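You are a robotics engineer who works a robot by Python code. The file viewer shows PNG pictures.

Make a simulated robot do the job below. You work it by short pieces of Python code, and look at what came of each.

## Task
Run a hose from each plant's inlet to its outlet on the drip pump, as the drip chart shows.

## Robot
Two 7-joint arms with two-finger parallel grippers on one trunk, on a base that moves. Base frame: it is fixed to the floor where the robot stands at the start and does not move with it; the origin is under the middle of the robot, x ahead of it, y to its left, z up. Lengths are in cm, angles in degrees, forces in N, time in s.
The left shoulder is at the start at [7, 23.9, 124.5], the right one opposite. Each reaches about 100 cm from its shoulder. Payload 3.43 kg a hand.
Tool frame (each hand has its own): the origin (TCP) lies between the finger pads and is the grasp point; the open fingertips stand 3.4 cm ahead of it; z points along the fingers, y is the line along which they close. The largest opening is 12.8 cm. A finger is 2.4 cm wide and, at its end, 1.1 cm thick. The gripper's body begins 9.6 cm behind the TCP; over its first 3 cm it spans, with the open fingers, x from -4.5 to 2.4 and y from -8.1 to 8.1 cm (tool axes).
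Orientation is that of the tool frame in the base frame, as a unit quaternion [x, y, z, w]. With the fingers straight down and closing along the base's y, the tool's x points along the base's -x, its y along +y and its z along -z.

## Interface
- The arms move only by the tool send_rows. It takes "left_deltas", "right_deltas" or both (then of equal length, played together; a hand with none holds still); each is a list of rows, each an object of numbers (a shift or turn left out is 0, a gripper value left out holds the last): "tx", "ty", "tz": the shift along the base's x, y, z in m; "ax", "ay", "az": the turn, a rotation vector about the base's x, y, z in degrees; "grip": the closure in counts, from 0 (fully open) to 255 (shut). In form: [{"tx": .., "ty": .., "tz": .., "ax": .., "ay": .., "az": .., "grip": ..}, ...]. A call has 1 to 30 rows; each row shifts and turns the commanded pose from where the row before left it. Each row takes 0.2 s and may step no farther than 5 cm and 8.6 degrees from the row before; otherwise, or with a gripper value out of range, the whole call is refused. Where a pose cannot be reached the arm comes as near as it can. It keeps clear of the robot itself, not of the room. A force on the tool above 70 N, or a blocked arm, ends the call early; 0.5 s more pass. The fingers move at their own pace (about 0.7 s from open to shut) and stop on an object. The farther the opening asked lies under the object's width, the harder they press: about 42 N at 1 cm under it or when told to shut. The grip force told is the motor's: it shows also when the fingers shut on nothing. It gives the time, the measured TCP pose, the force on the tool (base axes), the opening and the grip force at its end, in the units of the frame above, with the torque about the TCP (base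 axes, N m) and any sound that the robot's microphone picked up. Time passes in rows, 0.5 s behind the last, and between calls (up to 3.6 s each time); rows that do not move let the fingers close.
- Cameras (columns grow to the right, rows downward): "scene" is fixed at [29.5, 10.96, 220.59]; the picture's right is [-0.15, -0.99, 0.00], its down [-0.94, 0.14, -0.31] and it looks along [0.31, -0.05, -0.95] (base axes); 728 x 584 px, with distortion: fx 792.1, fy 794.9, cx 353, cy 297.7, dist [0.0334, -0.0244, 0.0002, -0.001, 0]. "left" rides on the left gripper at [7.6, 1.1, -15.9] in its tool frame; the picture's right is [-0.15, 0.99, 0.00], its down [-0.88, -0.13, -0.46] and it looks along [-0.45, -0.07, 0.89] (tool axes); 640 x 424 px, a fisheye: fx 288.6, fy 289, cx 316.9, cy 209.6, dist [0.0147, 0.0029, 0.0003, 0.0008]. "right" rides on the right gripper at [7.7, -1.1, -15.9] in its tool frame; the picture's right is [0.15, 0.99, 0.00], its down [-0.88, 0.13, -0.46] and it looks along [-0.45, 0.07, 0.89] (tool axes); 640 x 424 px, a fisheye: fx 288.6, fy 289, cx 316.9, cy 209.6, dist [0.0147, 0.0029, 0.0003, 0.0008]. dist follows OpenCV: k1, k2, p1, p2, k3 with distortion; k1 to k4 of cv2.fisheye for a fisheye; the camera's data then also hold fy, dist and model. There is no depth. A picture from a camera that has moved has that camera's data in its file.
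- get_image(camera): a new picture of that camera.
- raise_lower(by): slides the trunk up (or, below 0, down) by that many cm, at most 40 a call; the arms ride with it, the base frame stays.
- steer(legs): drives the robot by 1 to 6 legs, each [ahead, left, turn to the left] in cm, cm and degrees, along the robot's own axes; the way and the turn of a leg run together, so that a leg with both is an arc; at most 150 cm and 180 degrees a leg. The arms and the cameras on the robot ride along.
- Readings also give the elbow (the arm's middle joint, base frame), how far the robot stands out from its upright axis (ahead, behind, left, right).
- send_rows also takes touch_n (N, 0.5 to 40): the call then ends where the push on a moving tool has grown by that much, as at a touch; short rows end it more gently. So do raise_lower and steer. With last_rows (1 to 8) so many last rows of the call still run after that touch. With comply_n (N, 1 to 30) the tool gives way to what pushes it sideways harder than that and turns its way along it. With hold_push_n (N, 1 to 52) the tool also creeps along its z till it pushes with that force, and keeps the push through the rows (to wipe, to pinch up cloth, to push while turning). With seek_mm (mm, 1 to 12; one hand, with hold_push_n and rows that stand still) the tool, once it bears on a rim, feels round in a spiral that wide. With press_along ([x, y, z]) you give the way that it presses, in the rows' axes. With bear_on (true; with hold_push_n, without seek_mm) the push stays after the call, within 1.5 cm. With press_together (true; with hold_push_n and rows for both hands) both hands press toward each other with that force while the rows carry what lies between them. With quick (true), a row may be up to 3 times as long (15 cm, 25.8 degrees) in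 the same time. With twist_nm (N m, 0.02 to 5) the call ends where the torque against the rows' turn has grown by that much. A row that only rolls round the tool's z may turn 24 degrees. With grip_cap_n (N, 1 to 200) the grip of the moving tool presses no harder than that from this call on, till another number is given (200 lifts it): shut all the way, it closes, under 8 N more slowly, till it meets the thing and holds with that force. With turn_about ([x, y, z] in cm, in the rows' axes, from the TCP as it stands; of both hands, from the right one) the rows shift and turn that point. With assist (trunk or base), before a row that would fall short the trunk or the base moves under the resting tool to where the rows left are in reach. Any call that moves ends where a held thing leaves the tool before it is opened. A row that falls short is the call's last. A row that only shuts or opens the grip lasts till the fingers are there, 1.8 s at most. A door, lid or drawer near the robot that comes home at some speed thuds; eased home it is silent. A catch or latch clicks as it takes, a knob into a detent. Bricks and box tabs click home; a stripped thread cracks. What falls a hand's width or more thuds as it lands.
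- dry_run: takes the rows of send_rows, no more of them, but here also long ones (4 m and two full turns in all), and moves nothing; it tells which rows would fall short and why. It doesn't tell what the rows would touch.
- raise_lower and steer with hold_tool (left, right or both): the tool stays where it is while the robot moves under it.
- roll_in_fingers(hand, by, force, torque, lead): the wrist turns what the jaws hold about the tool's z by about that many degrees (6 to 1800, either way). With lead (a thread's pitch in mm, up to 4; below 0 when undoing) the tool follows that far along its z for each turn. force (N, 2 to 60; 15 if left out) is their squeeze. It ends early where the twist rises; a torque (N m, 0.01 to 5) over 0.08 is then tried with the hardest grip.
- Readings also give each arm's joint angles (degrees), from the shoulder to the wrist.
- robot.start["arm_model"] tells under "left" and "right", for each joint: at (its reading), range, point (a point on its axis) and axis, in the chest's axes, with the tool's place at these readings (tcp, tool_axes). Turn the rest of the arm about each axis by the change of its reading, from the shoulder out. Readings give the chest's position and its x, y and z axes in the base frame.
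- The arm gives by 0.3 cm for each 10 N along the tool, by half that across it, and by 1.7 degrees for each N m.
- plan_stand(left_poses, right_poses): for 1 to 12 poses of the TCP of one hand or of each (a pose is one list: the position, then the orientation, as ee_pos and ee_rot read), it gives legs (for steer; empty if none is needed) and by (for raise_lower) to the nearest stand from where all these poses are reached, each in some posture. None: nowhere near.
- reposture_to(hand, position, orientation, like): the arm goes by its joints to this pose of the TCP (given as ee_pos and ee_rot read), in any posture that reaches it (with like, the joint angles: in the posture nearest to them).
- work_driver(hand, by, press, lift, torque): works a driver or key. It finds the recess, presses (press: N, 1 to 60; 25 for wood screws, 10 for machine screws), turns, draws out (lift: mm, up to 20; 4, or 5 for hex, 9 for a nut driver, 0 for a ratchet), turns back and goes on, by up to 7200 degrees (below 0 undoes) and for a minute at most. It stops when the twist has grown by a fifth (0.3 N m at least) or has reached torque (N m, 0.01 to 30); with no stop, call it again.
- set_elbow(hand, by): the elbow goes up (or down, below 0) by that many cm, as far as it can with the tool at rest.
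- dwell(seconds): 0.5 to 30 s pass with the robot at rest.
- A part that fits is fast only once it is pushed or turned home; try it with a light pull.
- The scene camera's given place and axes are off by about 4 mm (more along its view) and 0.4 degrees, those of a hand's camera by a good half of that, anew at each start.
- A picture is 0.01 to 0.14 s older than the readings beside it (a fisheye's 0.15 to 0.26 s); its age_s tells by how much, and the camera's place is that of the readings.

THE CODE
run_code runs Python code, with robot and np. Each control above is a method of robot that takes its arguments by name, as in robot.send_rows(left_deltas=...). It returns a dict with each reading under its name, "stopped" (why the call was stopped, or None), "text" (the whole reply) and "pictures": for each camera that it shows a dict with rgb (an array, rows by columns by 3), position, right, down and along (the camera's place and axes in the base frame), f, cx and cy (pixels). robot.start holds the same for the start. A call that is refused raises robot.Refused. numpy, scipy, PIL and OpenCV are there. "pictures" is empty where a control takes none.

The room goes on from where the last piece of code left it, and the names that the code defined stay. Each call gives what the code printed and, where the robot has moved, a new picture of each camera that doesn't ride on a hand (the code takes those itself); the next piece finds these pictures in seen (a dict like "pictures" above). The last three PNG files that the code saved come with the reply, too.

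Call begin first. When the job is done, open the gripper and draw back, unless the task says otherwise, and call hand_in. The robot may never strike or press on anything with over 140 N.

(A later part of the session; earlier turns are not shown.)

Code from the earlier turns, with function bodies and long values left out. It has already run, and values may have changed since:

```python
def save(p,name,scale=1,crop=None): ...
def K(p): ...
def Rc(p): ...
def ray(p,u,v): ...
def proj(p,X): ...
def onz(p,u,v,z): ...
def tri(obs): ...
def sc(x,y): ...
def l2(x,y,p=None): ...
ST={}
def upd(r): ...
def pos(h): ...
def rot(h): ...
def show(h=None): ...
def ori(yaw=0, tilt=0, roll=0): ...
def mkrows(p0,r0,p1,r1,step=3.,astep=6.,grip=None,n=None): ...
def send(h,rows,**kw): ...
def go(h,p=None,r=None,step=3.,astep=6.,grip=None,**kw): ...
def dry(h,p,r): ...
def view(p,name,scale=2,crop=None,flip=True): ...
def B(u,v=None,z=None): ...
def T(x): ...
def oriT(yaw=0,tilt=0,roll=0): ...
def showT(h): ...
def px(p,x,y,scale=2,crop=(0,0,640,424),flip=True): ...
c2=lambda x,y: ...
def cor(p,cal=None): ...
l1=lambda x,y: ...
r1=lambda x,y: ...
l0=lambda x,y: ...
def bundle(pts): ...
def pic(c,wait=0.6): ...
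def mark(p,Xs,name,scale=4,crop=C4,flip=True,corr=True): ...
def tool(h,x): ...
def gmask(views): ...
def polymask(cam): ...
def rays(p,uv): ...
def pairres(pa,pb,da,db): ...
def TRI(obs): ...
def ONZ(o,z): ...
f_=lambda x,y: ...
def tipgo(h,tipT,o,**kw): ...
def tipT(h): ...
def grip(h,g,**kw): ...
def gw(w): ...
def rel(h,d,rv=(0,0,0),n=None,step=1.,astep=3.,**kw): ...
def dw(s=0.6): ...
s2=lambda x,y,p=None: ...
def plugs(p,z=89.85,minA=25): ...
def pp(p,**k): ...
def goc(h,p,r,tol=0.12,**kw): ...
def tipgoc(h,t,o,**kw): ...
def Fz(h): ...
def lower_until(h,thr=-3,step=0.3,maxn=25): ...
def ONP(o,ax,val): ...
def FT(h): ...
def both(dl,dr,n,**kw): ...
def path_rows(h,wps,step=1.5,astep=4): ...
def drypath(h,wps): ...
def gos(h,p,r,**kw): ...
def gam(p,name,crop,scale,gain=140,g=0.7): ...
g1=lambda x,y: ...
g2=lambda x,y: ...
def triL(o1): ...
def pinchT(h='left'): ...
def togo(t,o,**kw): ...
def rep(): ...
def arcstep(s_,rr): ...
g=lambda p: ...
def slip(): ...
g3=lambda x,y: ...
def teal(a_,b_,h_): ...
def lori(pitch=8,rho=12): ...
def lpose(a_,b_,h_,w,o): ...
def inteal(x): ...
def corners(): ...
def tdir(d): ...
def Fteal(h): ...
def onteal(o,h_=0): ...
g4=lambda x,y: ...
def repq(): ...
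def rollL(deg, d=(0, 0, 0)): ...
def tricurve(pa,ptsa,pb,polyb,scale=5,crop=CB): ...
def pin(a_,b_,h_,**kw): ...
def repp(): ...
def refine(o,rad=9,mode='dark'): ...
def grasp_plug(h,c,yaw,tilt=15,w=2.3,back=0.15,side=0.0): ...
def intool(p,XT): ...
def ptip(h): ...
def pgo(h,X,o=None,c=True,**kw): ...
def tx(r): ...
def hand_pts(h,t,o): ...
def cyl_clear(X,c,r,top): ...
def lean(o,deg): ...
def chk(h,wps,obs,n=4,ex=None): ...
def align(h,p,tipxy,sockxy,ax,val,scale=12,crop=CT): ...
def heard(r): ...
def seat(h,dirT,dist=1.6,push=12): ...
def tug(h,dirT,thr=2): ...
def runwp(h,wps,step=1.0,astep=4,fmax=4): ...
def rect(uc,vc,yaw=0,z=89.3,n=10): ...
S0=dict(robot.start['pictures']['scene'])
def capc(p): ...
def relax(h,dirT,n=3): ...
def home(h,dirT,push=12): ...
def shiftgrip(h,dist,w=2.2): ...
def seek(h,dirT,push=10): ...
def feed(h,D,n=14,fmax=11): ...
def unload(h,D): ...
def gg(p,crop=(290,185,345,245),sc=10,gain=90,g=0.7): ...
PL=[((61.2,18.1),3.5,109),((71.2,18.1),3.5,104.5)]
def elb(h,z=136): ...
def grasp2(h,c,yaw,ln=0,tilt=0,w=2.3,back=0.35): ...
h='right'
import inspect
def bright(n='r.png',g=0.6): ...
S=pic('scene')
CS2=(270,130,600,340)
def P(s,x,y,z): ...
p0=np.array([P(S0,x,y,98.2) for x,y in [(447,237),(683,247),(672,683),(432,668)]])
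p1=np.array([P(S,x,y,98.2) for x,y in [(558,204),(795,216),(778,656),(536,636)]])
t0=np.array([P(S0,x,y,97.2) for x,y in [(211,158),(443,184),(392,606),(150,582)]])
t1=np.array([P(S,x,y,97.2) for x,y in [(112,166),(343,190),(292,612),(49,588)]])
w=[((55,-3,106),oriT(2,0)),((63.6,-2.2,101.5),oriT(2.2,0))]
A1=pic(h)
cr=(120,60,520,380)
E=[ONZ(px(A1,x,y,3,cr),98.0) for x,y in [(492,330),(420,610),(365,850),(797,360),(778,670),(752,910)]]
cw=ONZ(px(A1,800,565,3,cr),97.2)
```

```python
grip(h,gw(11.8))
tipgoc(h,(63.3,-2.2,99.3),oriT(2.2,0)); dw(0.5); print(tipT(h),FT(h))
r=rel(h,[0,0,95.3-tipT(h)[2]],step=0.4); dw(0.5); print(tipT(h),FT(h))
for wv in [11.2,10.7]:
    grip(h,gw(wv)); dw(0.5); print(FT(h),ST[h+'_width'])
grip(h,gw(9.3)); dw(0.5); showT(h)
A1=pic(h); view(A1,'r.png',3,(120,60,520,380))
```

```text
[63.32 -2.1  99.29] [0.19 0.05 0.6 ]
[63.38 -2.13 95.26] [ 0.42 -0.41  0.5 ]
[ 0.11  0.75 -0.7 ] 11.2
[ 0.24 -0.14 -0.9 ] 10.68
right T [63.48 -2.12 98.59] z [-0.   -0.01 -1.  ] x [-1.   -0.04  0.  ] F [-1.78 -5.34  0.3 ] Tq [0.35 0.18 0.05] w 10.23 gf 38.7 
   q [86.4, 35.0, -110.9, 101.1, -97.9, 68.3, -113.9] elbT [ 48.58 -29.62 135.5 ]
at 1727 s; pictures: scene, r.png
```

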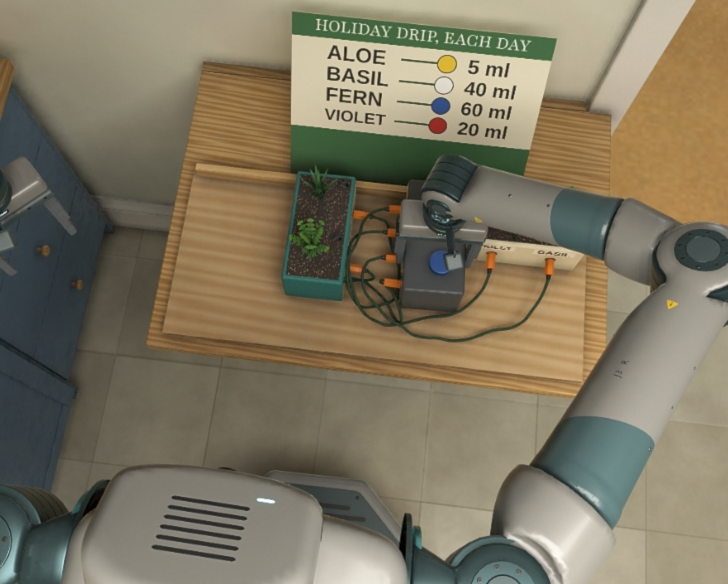

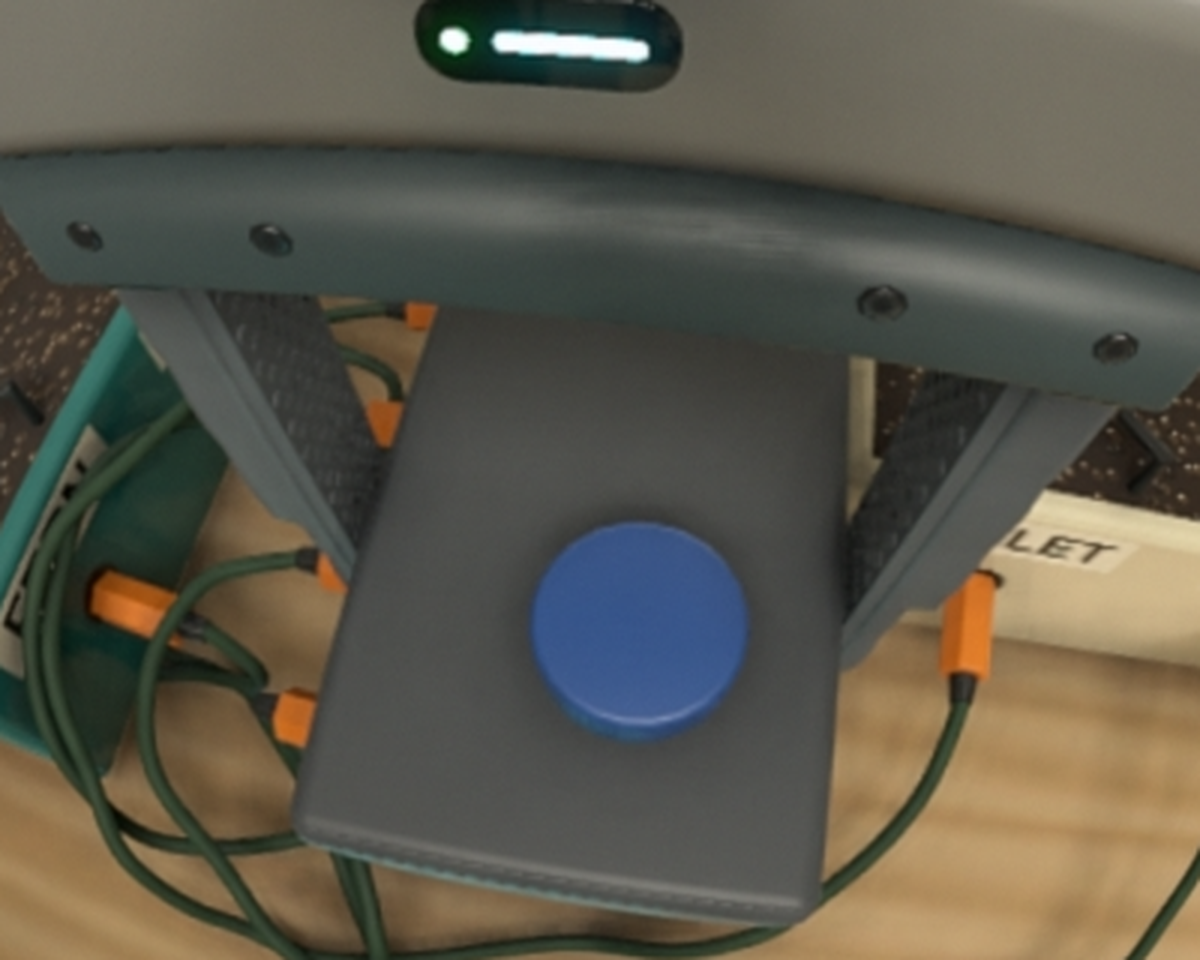

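```python
for i in range(5):
    r=rel(h,[-0.09,0.22,0],rv=(0,0,0.2),n=2); dw(0.5); print(tipT(h),FT(h),heard(r))
    if np.linalg.norm(FT(h))>16: break
showT(h)
A1=pic(h); view(A1,'r.png',3,(120,60,520,380))
```

```text
[63.31 -2.01 95.21] [ 3.82 -6.53 -0.4 ] []
[63.23 -1.84 95.1 ] [ 4.71 -5.99 -0.1 ] []
[63.07 -1.71 95.25] [ 0.79 -6.41  0.  ] []
[62.98 -1.46 95.2 ] [ 2.6  -5.83 -0.1 ] []
[63.07 -1.19 95.29] [ 1.26 -7.43 -0.4 ] []
right T [63.07 -1.19 98.69] z [ 0.  0. -1.] x [-1.   -0.05 -0.  ] F [ 1.26 -7.43 -0.4 ] Tq [ 0.25 -0.74 -0.69] w 10.19 gf 38.7 
   q [86.3, 34.4, -110.8, 102.0, -98.6, 68.3, -112.9] elbT [ 48.76 -29.56 135.22]
at 1733 s; pictures: scene, r.png
```

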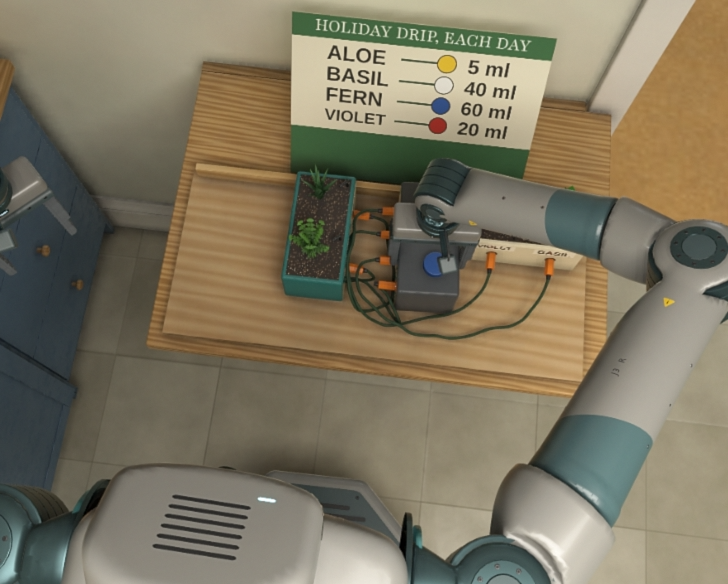

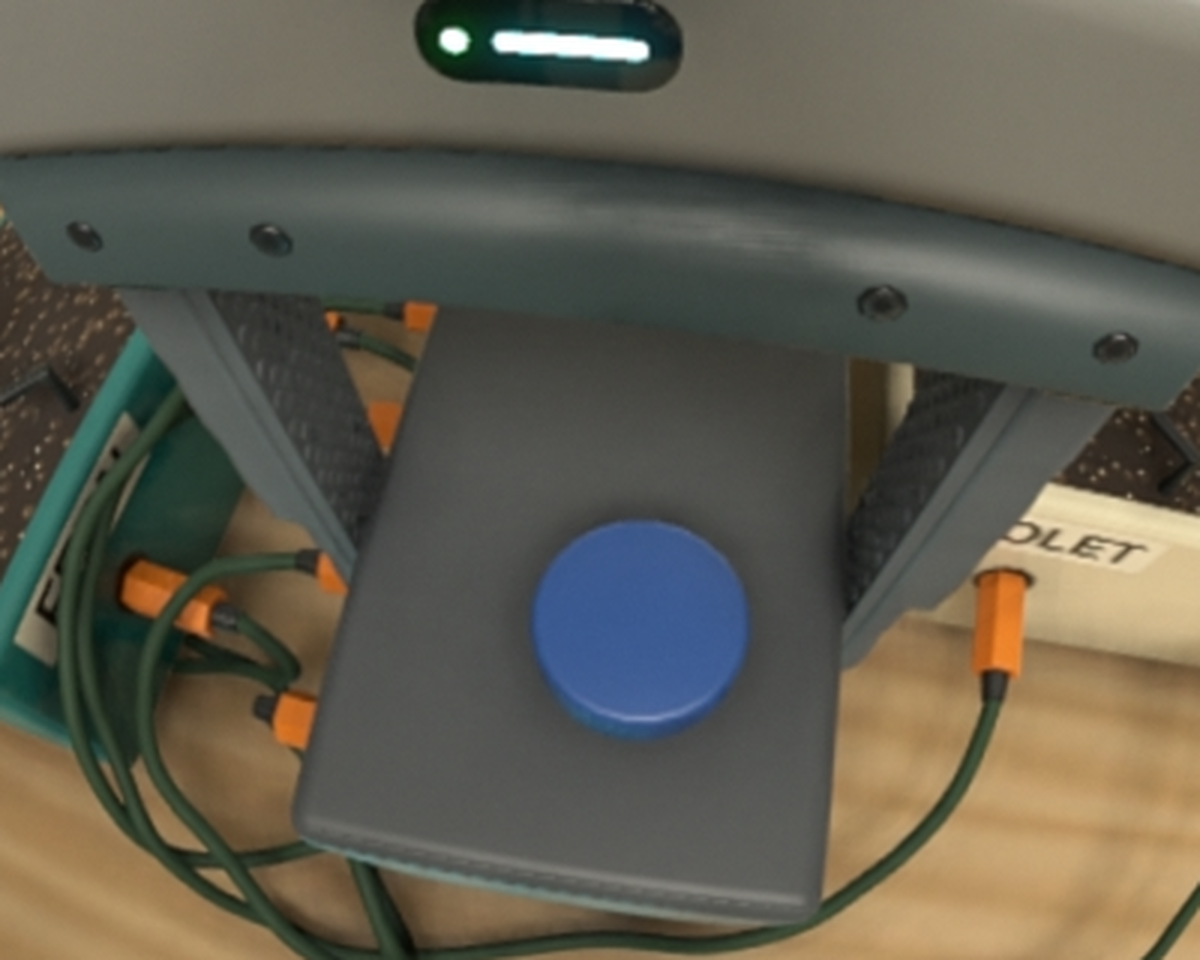

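```python
rel(h,[0,-0.08,0],n=2); dw(0.5); print(FT(h))
grip(h,gw(10.7)); dw(0.5); grip(h,gw(11.6)); dw(0.5); print(FT(h))
r=rel(h,[0,0,7],step=0.7); print(heard(r))
grip(h,gw(9))
w=[((52,-8,108),oriT(0,0)),((42,-22,110),oriT(0,0))]
print(drypath(h,w)); runwp(h,w,step=2,astep=6); showT(h)
S=pic('scene'); view(S,'s.png',4,CS2,flip=False)
```

```text
[ 3.82 -3.43  3.5 ]
[-0.47 -0.95  0.  ]
[]
every row is in reach
[ 51.84  -8.1  108.2 ] [-0.6  -0.47  0.4 ] 8.99
[ 42.2  -22.07 109.99] [ 0.61 -0.35  0.2 ] 8.99
right T [ 42.19 -22.06 113.39] z [ 0. -0. -1.] x [-1.  0. -0.] F [ 0.61 -0.35  0.2 ] Tq [ 0.01 -0.02  0.  ] w 8.99 gf 0.0 
   q [102.1, 80.4, -106.7, 140.3, -92.6, 85.3, -120.2] elbT [ 22.   -49.5  139.64]
at 1747 s; pictures: scene, s.png
```

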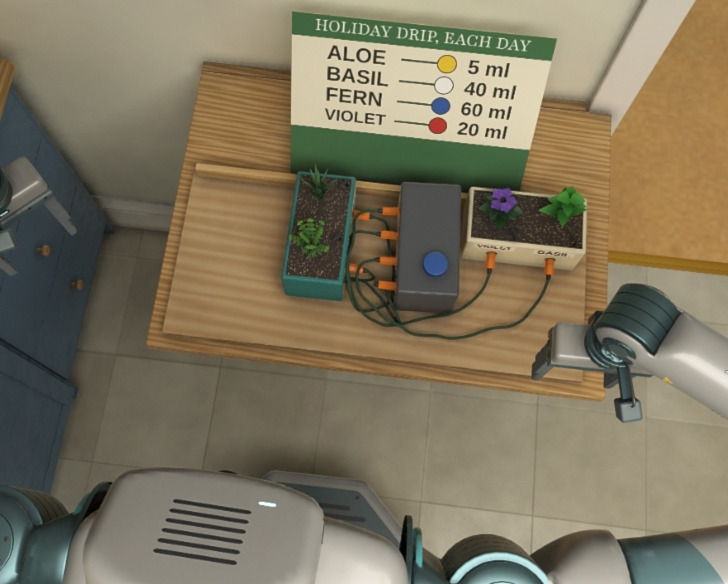

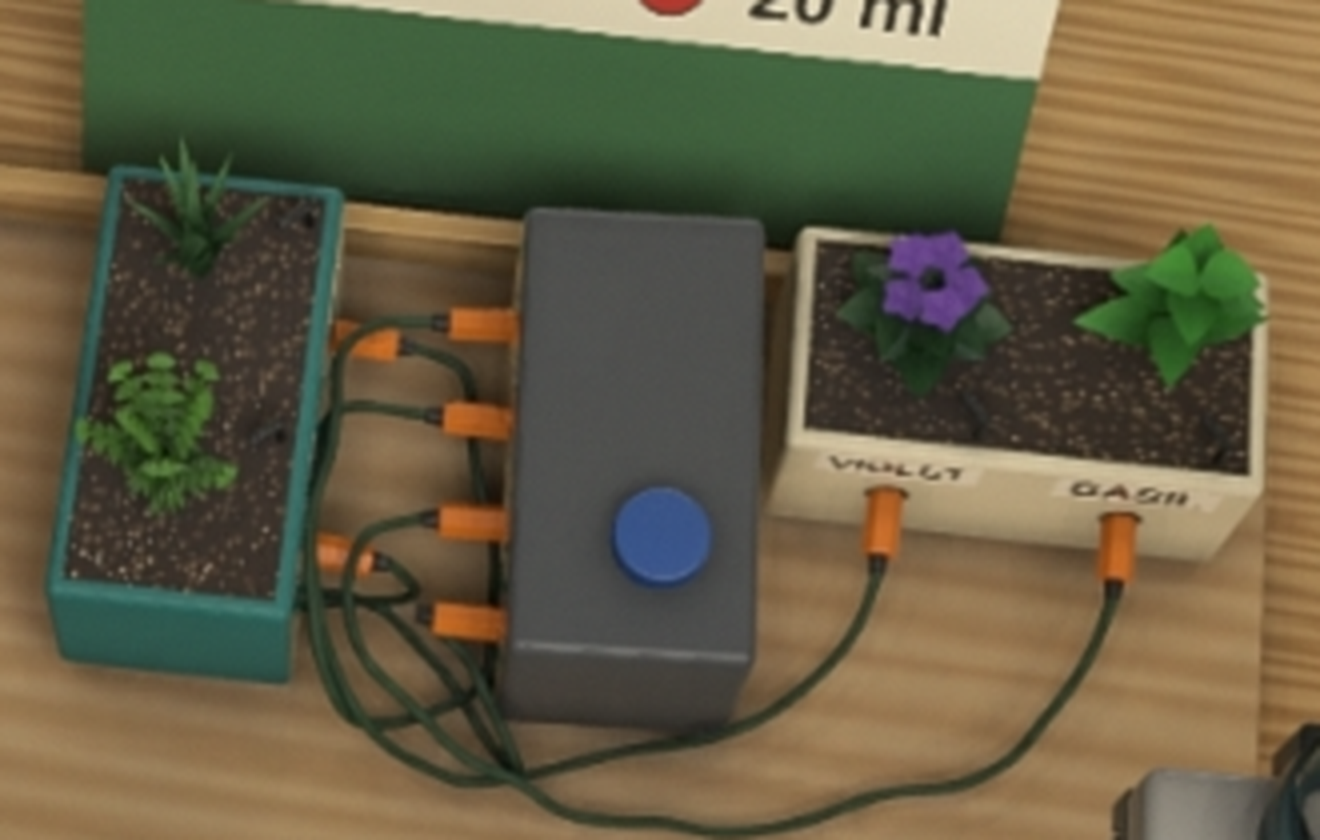

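```python
p1=np.array([P(S,x,y,98.2) for x,y in [(528,210),(765,221),(752,662),(512,645)]]); print(np.linalg.norm(p1-p0,axis=1), np.linalg.norm((p1-p0).mean(0)))
# cream planter face from above/front
w=[((50,-17,106),oriT(0,0)),((60,-17,99),oriT(0,15))]
print(drypath(h,w))
w=[((50,-17,106),oriT(0,0)),((60,-17,100),oriT(0,0))]
runwp(h,w,step=2,astep=5); 
A2=pic(h); view(A2,'r.png',5,(190,120,450,280)); 
w=[((56,-5,103),oriT(-20,0)),((62,3.5,102.5),oriT(-60,0)),((66,3.2,100),oriT(-90,0))]
print(drypath(h,w)); chk(h,w,PL,2)
runwp(h,w,step=1.5,astep=5); showT(h)
A3=pic(h); view(A3,'r2.png',5,(190,40,450,260))
```

```text
[3.68 3.72 3.4  3.41] 3.54973451688661
every row is in reach
[ 49.87 -16.9  105.92] [-0.17  0.26 -0.3 ] 8.99
[ 59.91 -17.21  99.93] [-0.12 -0.34  0.3 ] 8.99
every row is in reach
[ 57.95 -11.11 101.47] [np.float64(18.5), np.float64(22.1)] tip [ 60.3  -11.36 101.92] 
[ 56.  -5. 103.] [np.float64(13.8), np.float64(19.2)] tip [ 58.27  -5.66 103.45] 
[ 59.    -0.75 102.75] [np.float64(10.2), np.float64(15.5)] tip [ 60.9   -2.14 103.2 ] 
[ 62.    3.5 102.5] [np.float64(9.7), np.float64(12.4)] tip [ 63.31   1.54 102.95] 
[ 64.     3.35 101.25] [np.float64(10.5), np.float64(11.9)] tip [ 64.76   1.12 101.7 ] 
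[ 66.    3.2 100. ] [np.float64(9.9), np.float64(12.4)] tip [ 66.16   0.85 100.45] 
[ 56.1   -4.85 103.18] [ 0.66 -0.13 -0.3 ] 8.99
[ 61.94   3.47 102.36] [ 1.08 -0.54 -0.3 ] 8.99
[66.16  3.19 99.91] [ 0.76 -0.52  0.1 ] 8.99
right T [ 66.15   3.19 103.31] z [ 0.  0. -1.] x [0. 1. 0.] F [ 0.76 -0.52  0.1 ] Tq [-0.    0.01 -0.02] w 8.99 gf 0.1 
   q [89.1, 29.1, -106.0, 97.2, -93.3, 73.6, -20.9] elbT [ 50.58 -25.61 136.89]
at 1761 s; pictures: scene, r.png, r2.png
```

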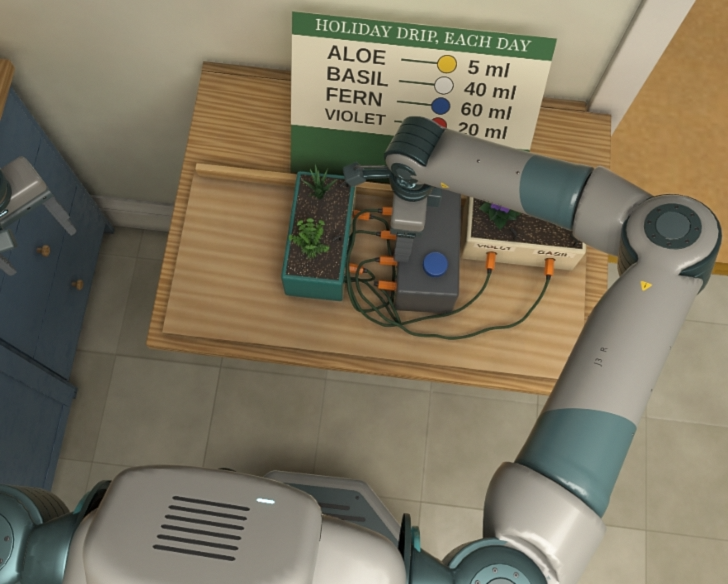

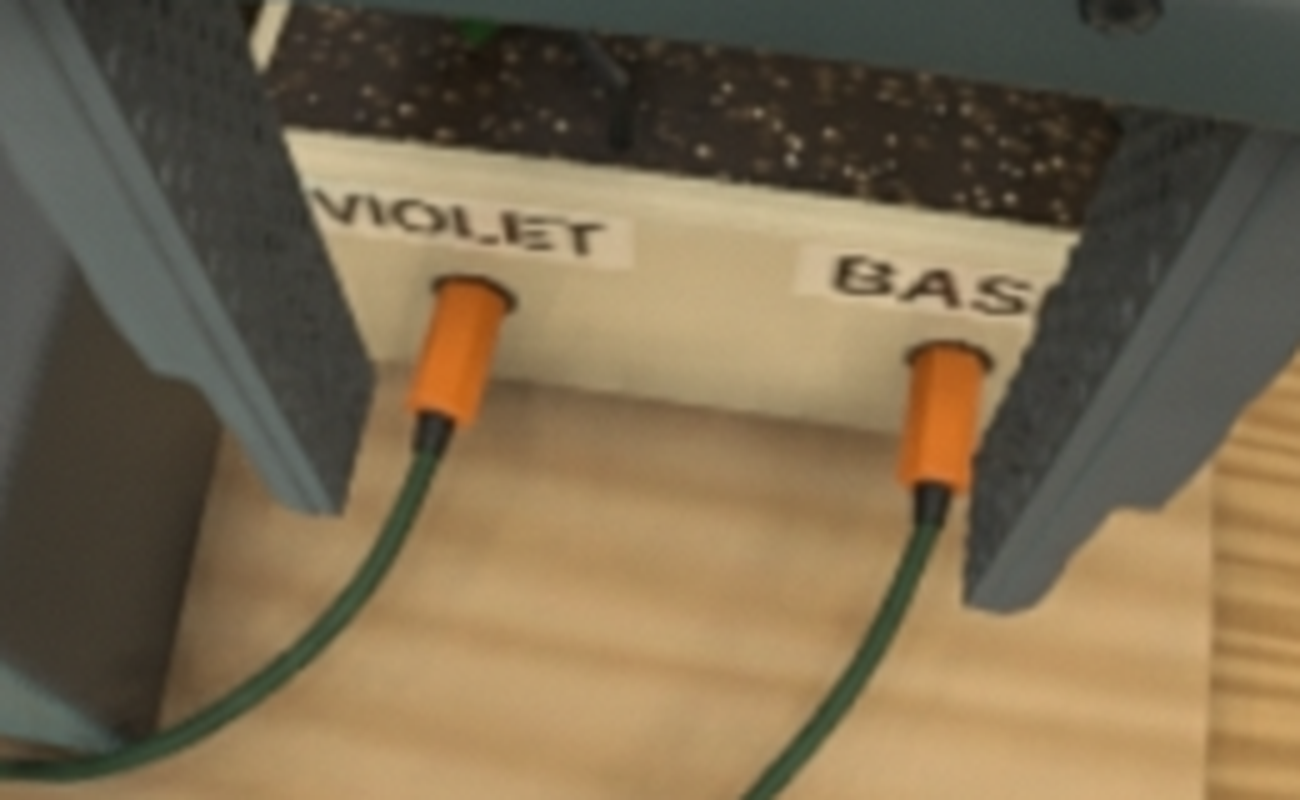

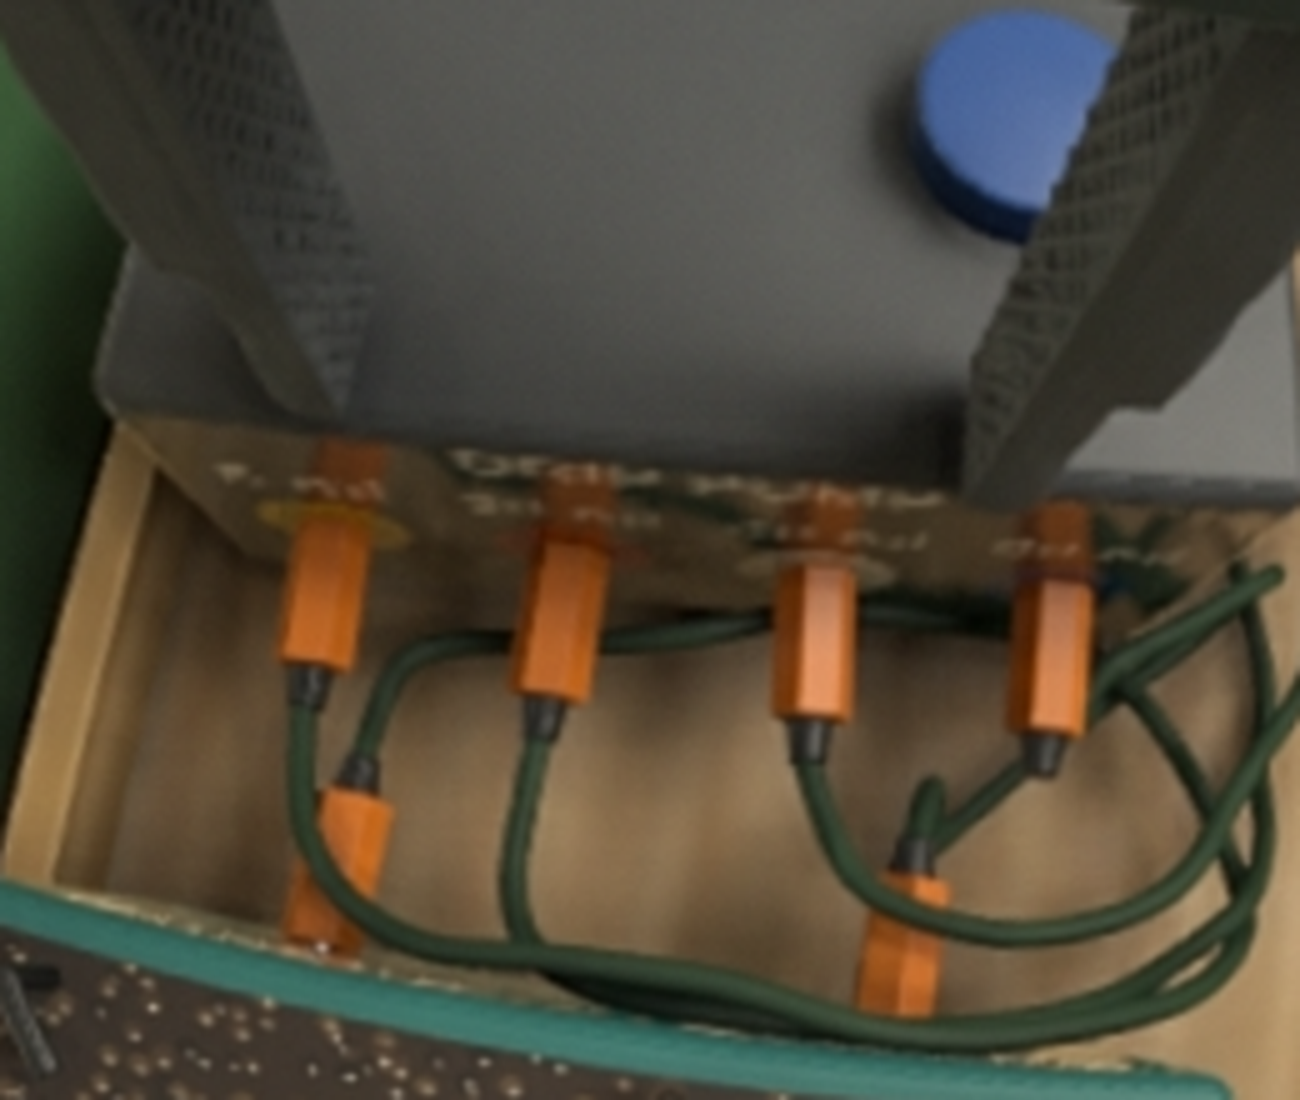

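```python
runwp(h,[((66,1.5,101),oriT(-90,0))]); 
A4=pic(h); 
runwp(h,[((66,-2.6,101.5),oriT(-90,0))]); 
A5=pic(h)
view(A4,'r.png',7,(220,30,410,160)); bright('r.png',0.75)
view(A5,'r2.png',7,(220,10,410,160)); bright('r2.png',0.75)
```

```text
[ 65.6    1.52 101.04] [-0.48 -0.13 -0.3 ] 8.99
[ 66.24  -2.61 101.53] [ 0.62  0.37 -0.7 ] 8.99
at 1766 s; pictures: scene, r.png, r2.png
```

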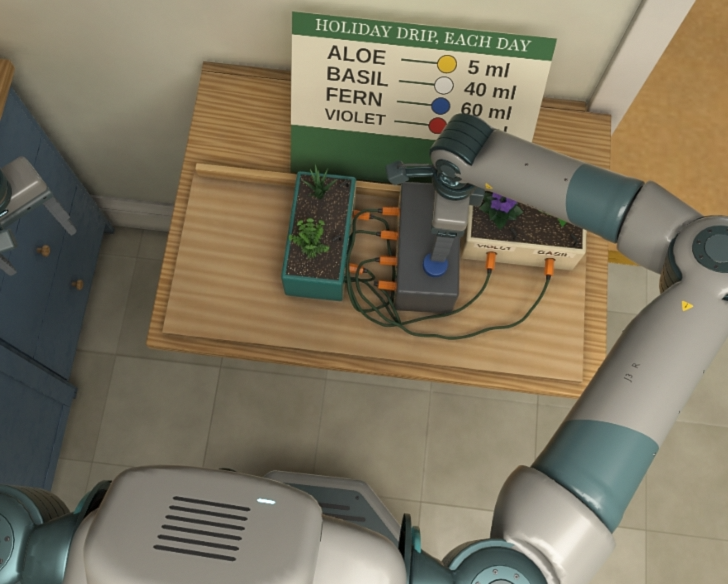

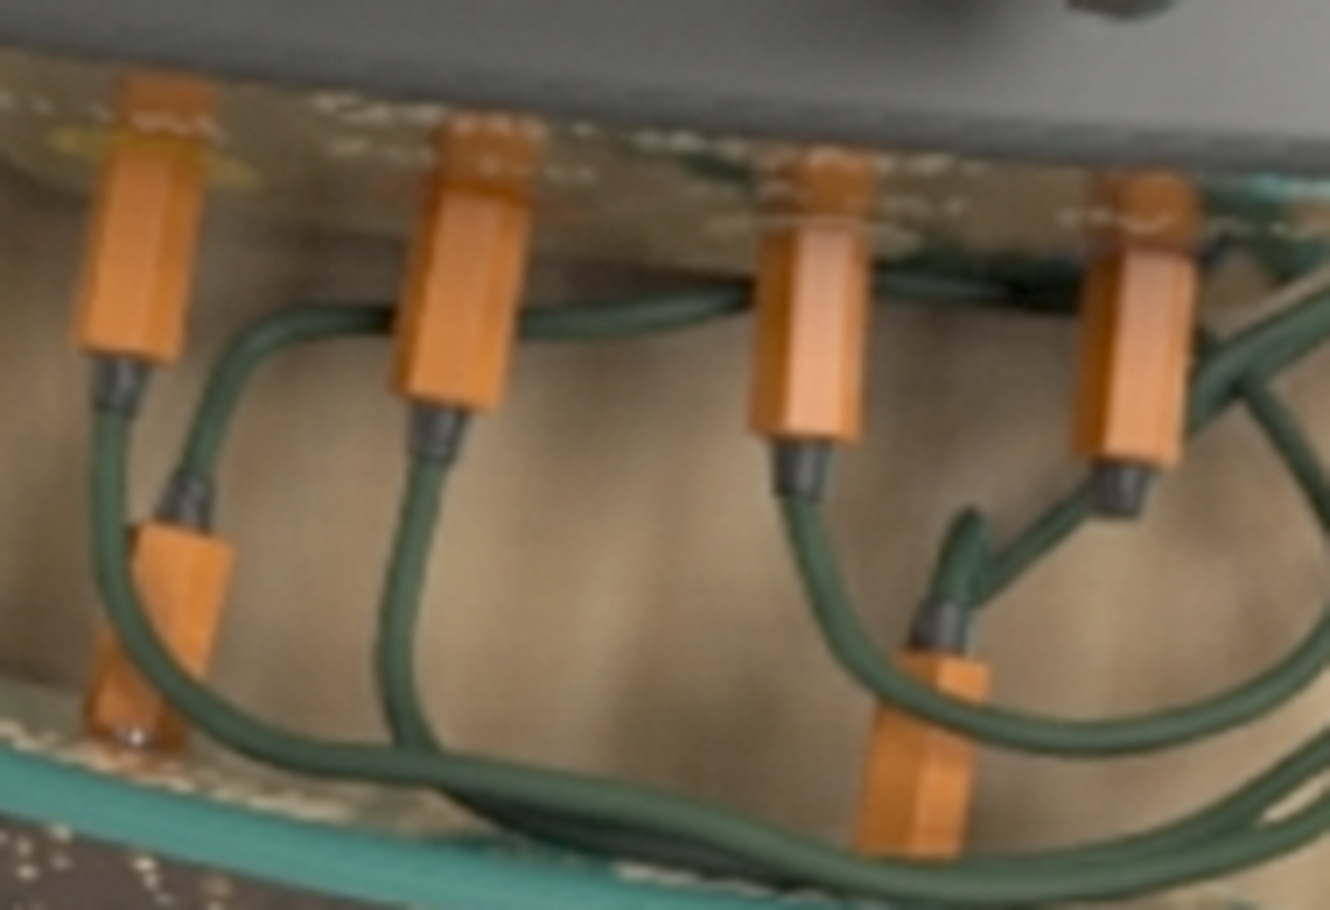

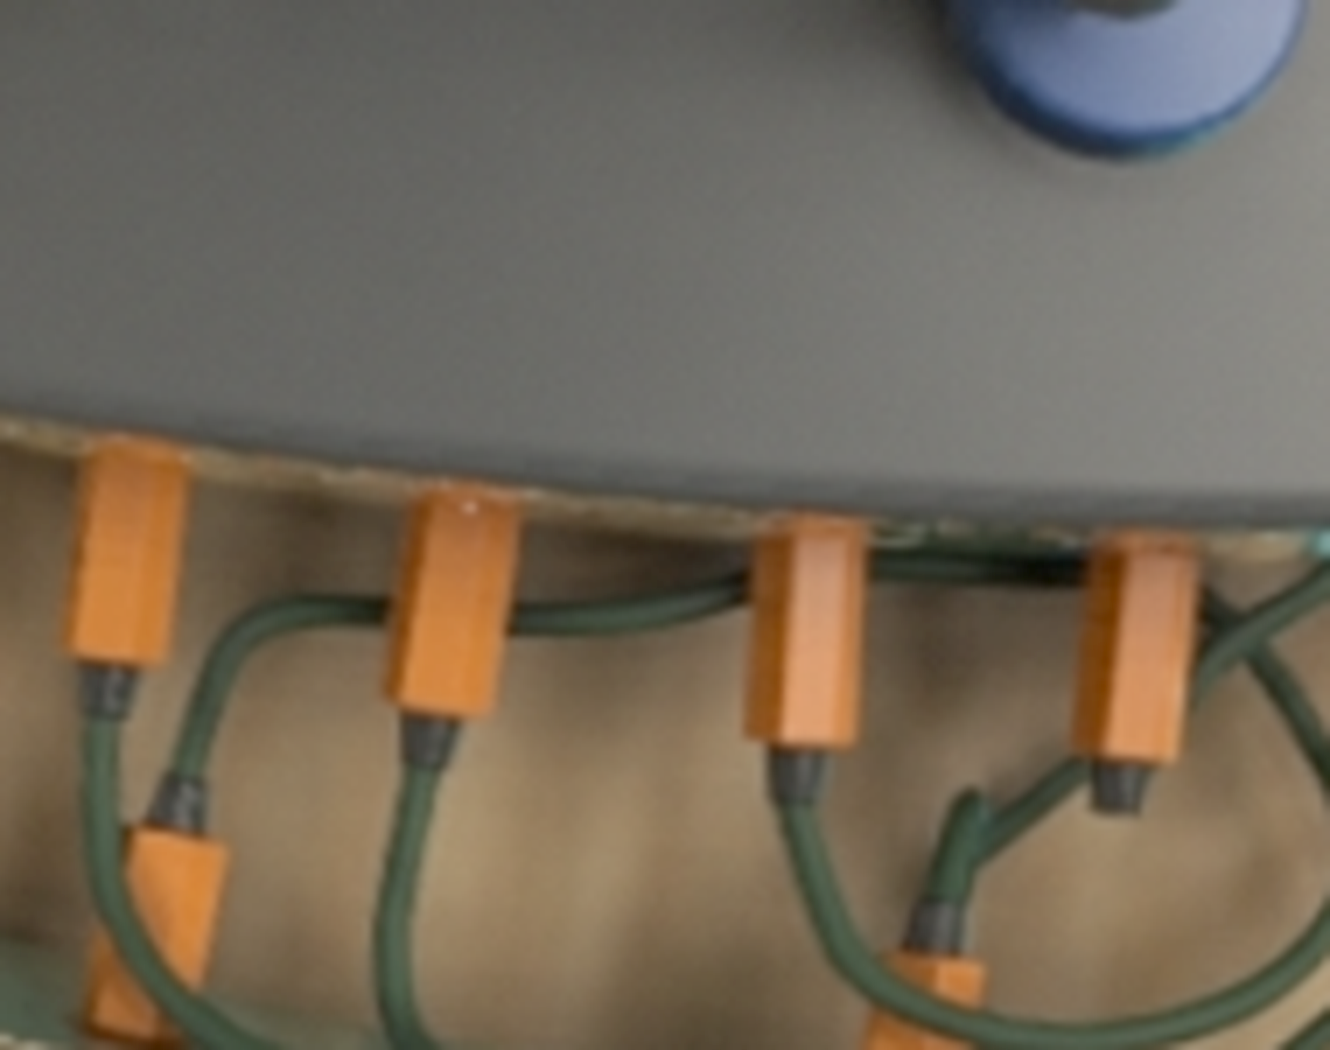

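```python
view(A3,'r3.png',16,(355,45,410,110)); bright('r3.png',0.75)
w=[((58,0,103),oriT(-60,0)),((52,5,102),oriT(-10,0)),((52.5,8.5,97),oriT(0,0))]
print(drypath(h,w)); chk(h,w,PL,2)
runwp(h,w,step=1.5,astep=5); showT(h)
A6=pic(h); view(A6,'r.png',6,(250,130,450,290)); bright('r.png',0.75)
```

```text
every row is in reach
[ 62.12  -1.3  102.27] [np.float64(13.9), np.float64(15.9)] tip [ 62.87  -3.54 102.71] 
[ 58.   0. 103.] [np.float64(11.2), np.float64(15.6)] tip [ 59.31  -1.96 103.45] 
[ 55.    2.5 102.5] [np.float64(8.1), np.float64(15.2)] tip [ 57.02   1.28 102.95] 
[ 52.   5. 102.] [np.float64(6.8), np.float64(15.3)] tip [ 54.35   4.75 102.45] 
[52.25  6.75 99.5 ] [np.float64(3.9), np.float64(13.4)] tip [54.61  6.7  99.95] 
[52.5  8.5 97. ] [np.float64(1.4), np.float64(12.1)] tip [54.85  8.66 97.45] 
[ 57.91  -0.05 102.84] [ 0.22 -0.04  0.4 ] 8.99
[ 52.06   5.13 102.04] [ 0.88 -0.59  0.1 ] 8.99
[52.43  8.45 97.06] [ 0.34 -0.12 -0.1 ] 8.99
right T [ 52.42   8.47 100.46] z [ 0. -0. -1.] x [-1. -0. -0.] F [ 0.34 -0.12 -0.1 ] Tq [ 0.   -0.01 -0.01] w 8.99 gf 0.0 
   q [88.0, 25.7, -111.1, 118.4, -102.9, 71.9, -84.8] elbT [ 51.61 -23.51 135.39]
at 1774 s; pictures: scene, r3.png, r.png
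```

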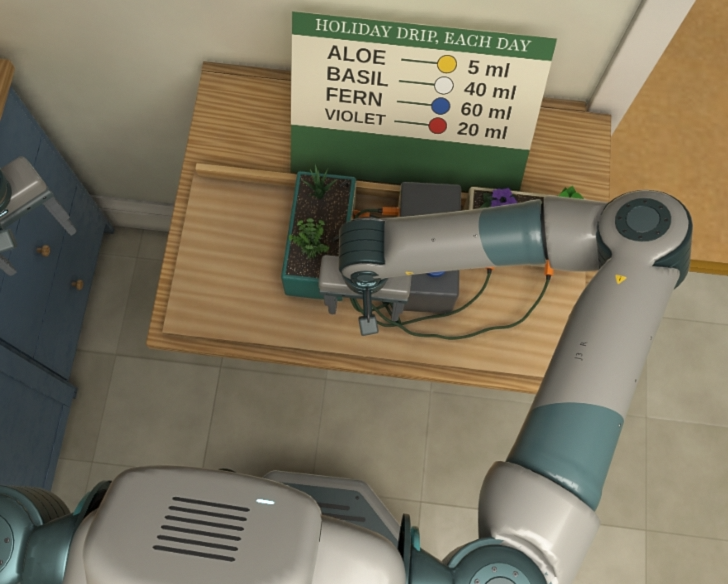

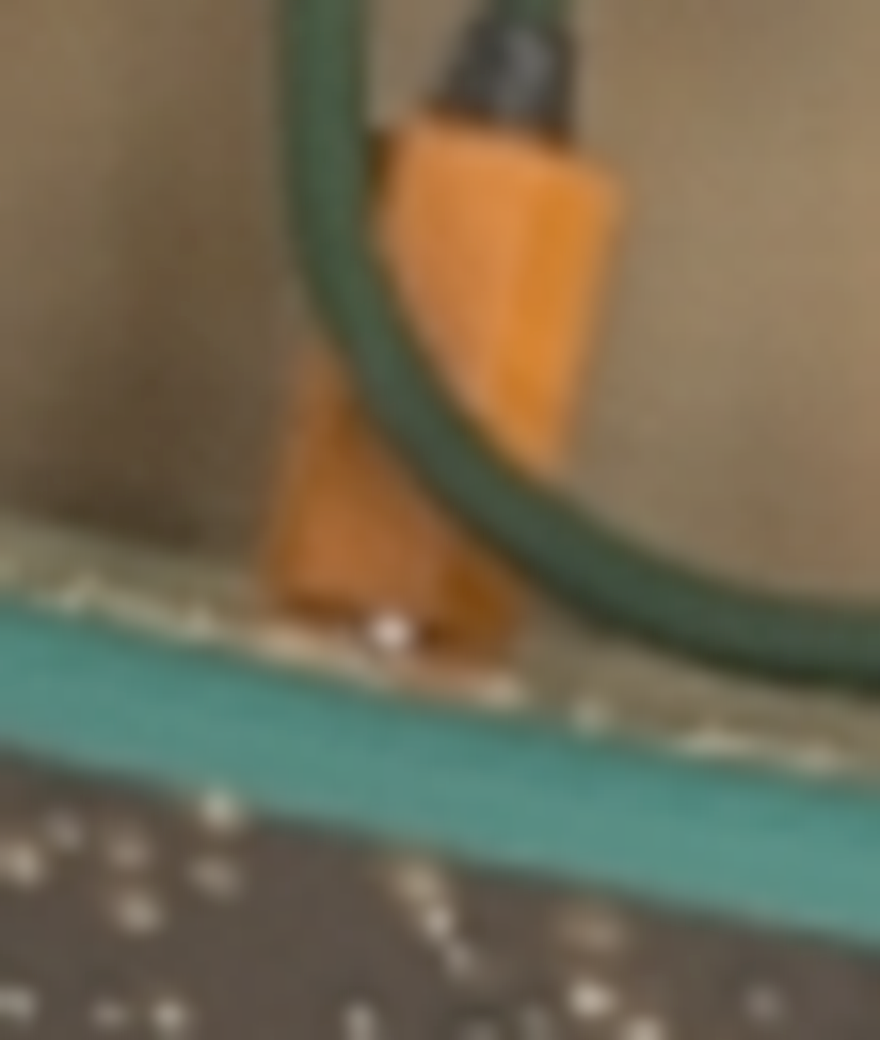

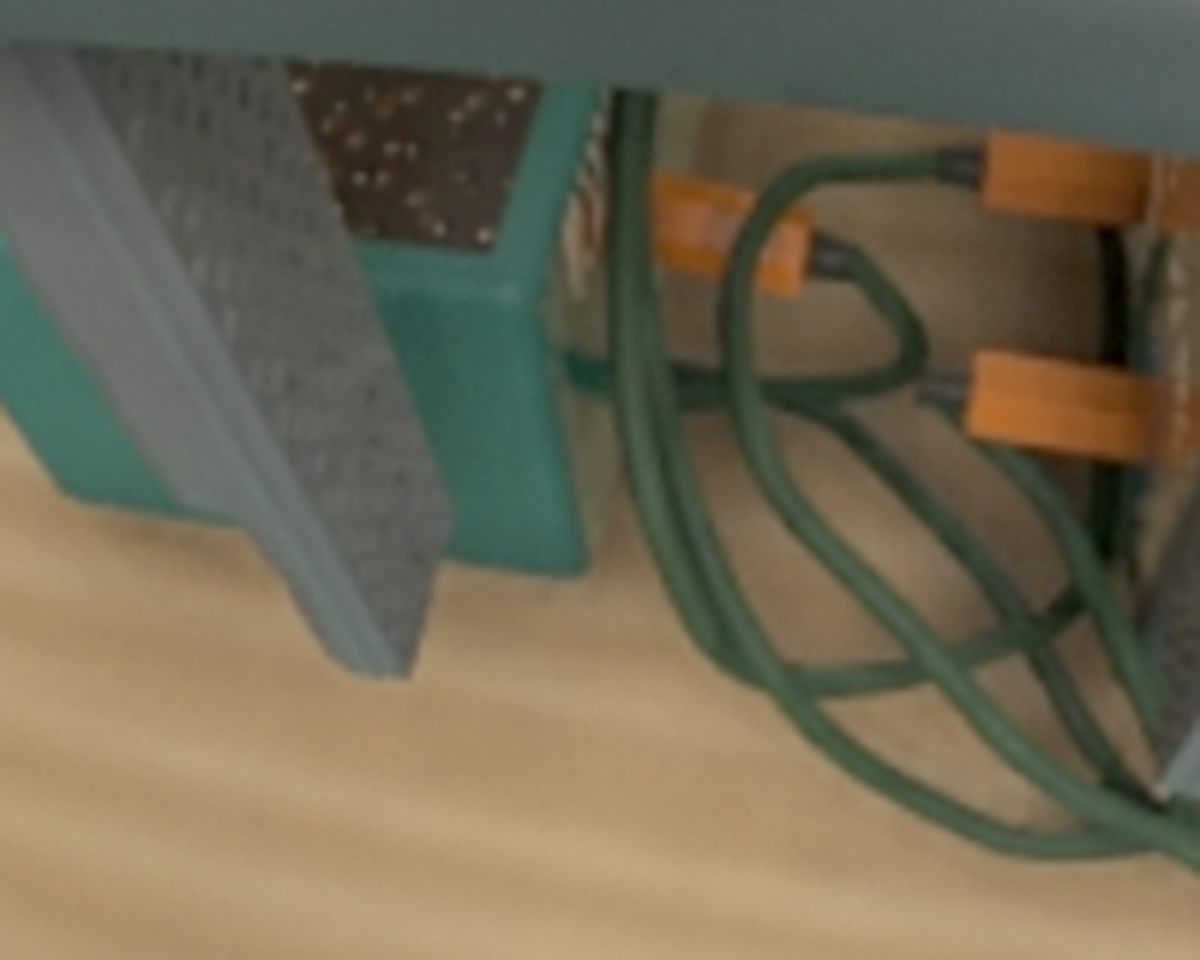

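```python
w=[((49,6,104),oriT(0,0)),((44,-12,110),oriT(0,0)),((38,-26,112),oriT(0,0))]
print(drypath(h,w)); runwp(h,w,step=2,astep=5)
grip('right',0); grip('left',0)
r=robot.dwell(seconds=5); upd(r); print(heard(r)); showT('right'); showT('left')
S=pic('scene'); view(S,'s.png',4,(270,130,600,350),flip=False)
```

```text
every row is in reach
[ 49.17   6.1  103.97] [-0.48 -0.13 -0.3 ] 8.99
[ 43.95 -12.05 110.03] [0.33 0.3  0.8 ] 8.99
[ 38.06 -25.93 111.86] [ 0.22 -0.04  0.1 ] 8.99
[]
right T [ 38.08 -25.95 115.28] z [ 0.  0. -1.] x [-1. -0. -0.] F [ 0.2  -0.36 -0.2 ] Tq [-0.02 -0.01  0.03] w 12.78 gf 0.1 
   q [111.2, 90.9, -109.0, 143.1, -88.6, 91.3, -127.6] elbT [ 14.42 -50.78 138.15] 
left T [ 52.04  56.1  115.56] z [ 0.  0. -1.] x [-0.71 -0.7  -0.  ] F [0.  0.  0.3] Tq [ 0.02 -0.03  0.01] w 12.81 gf 0.1 
   q [93.5, 72.2, -92.3, 122.9, -88.7, 90.1, -84.5] elbT [ 27.95  79.97 139.19]
at 1789 s; pictures: scene, s.png
```

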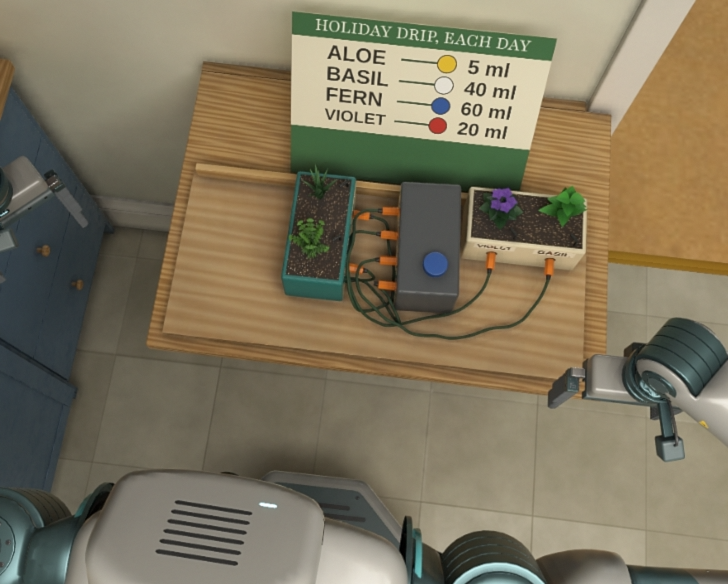

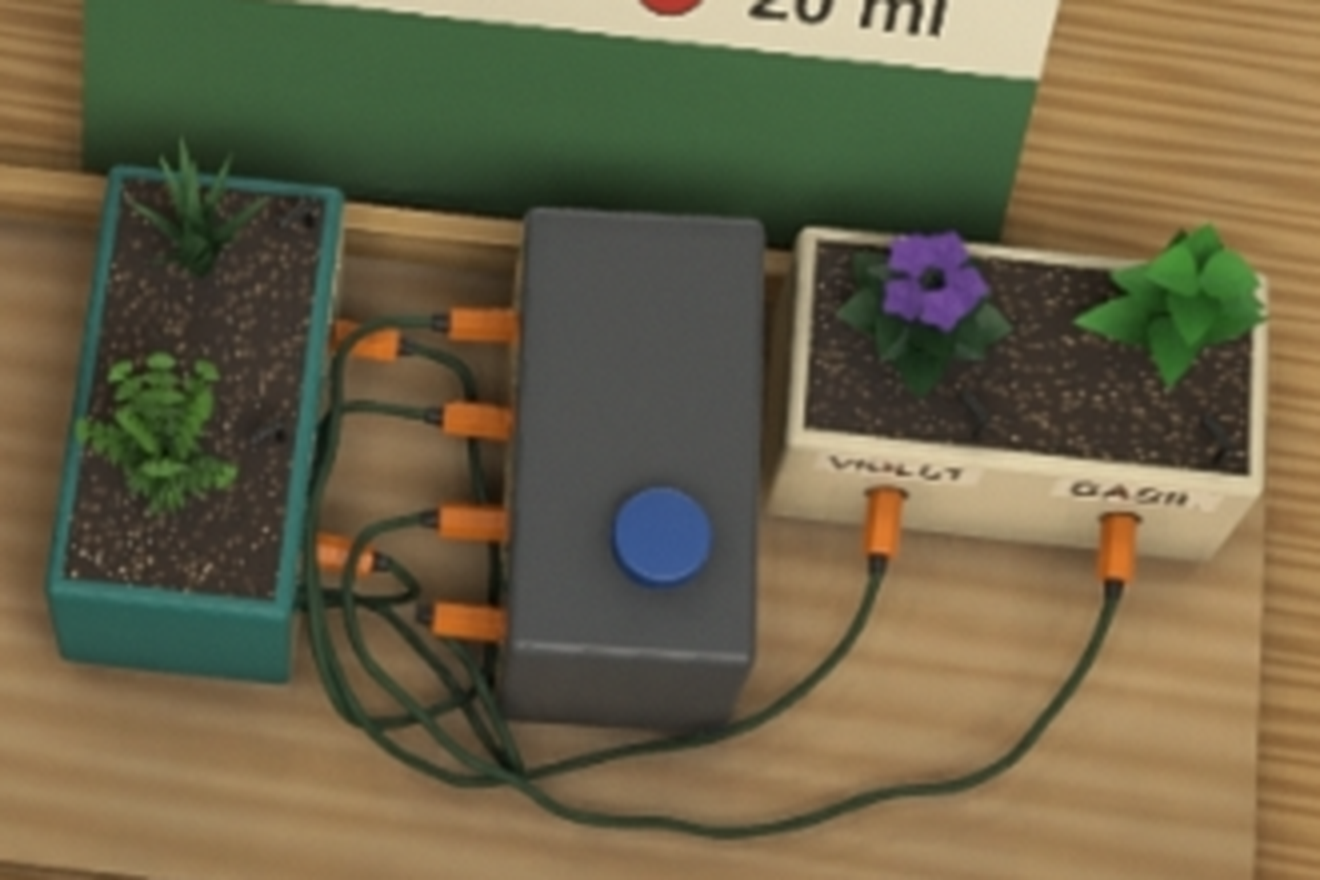

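Request:
hand_in()

```text
Handed in.
```

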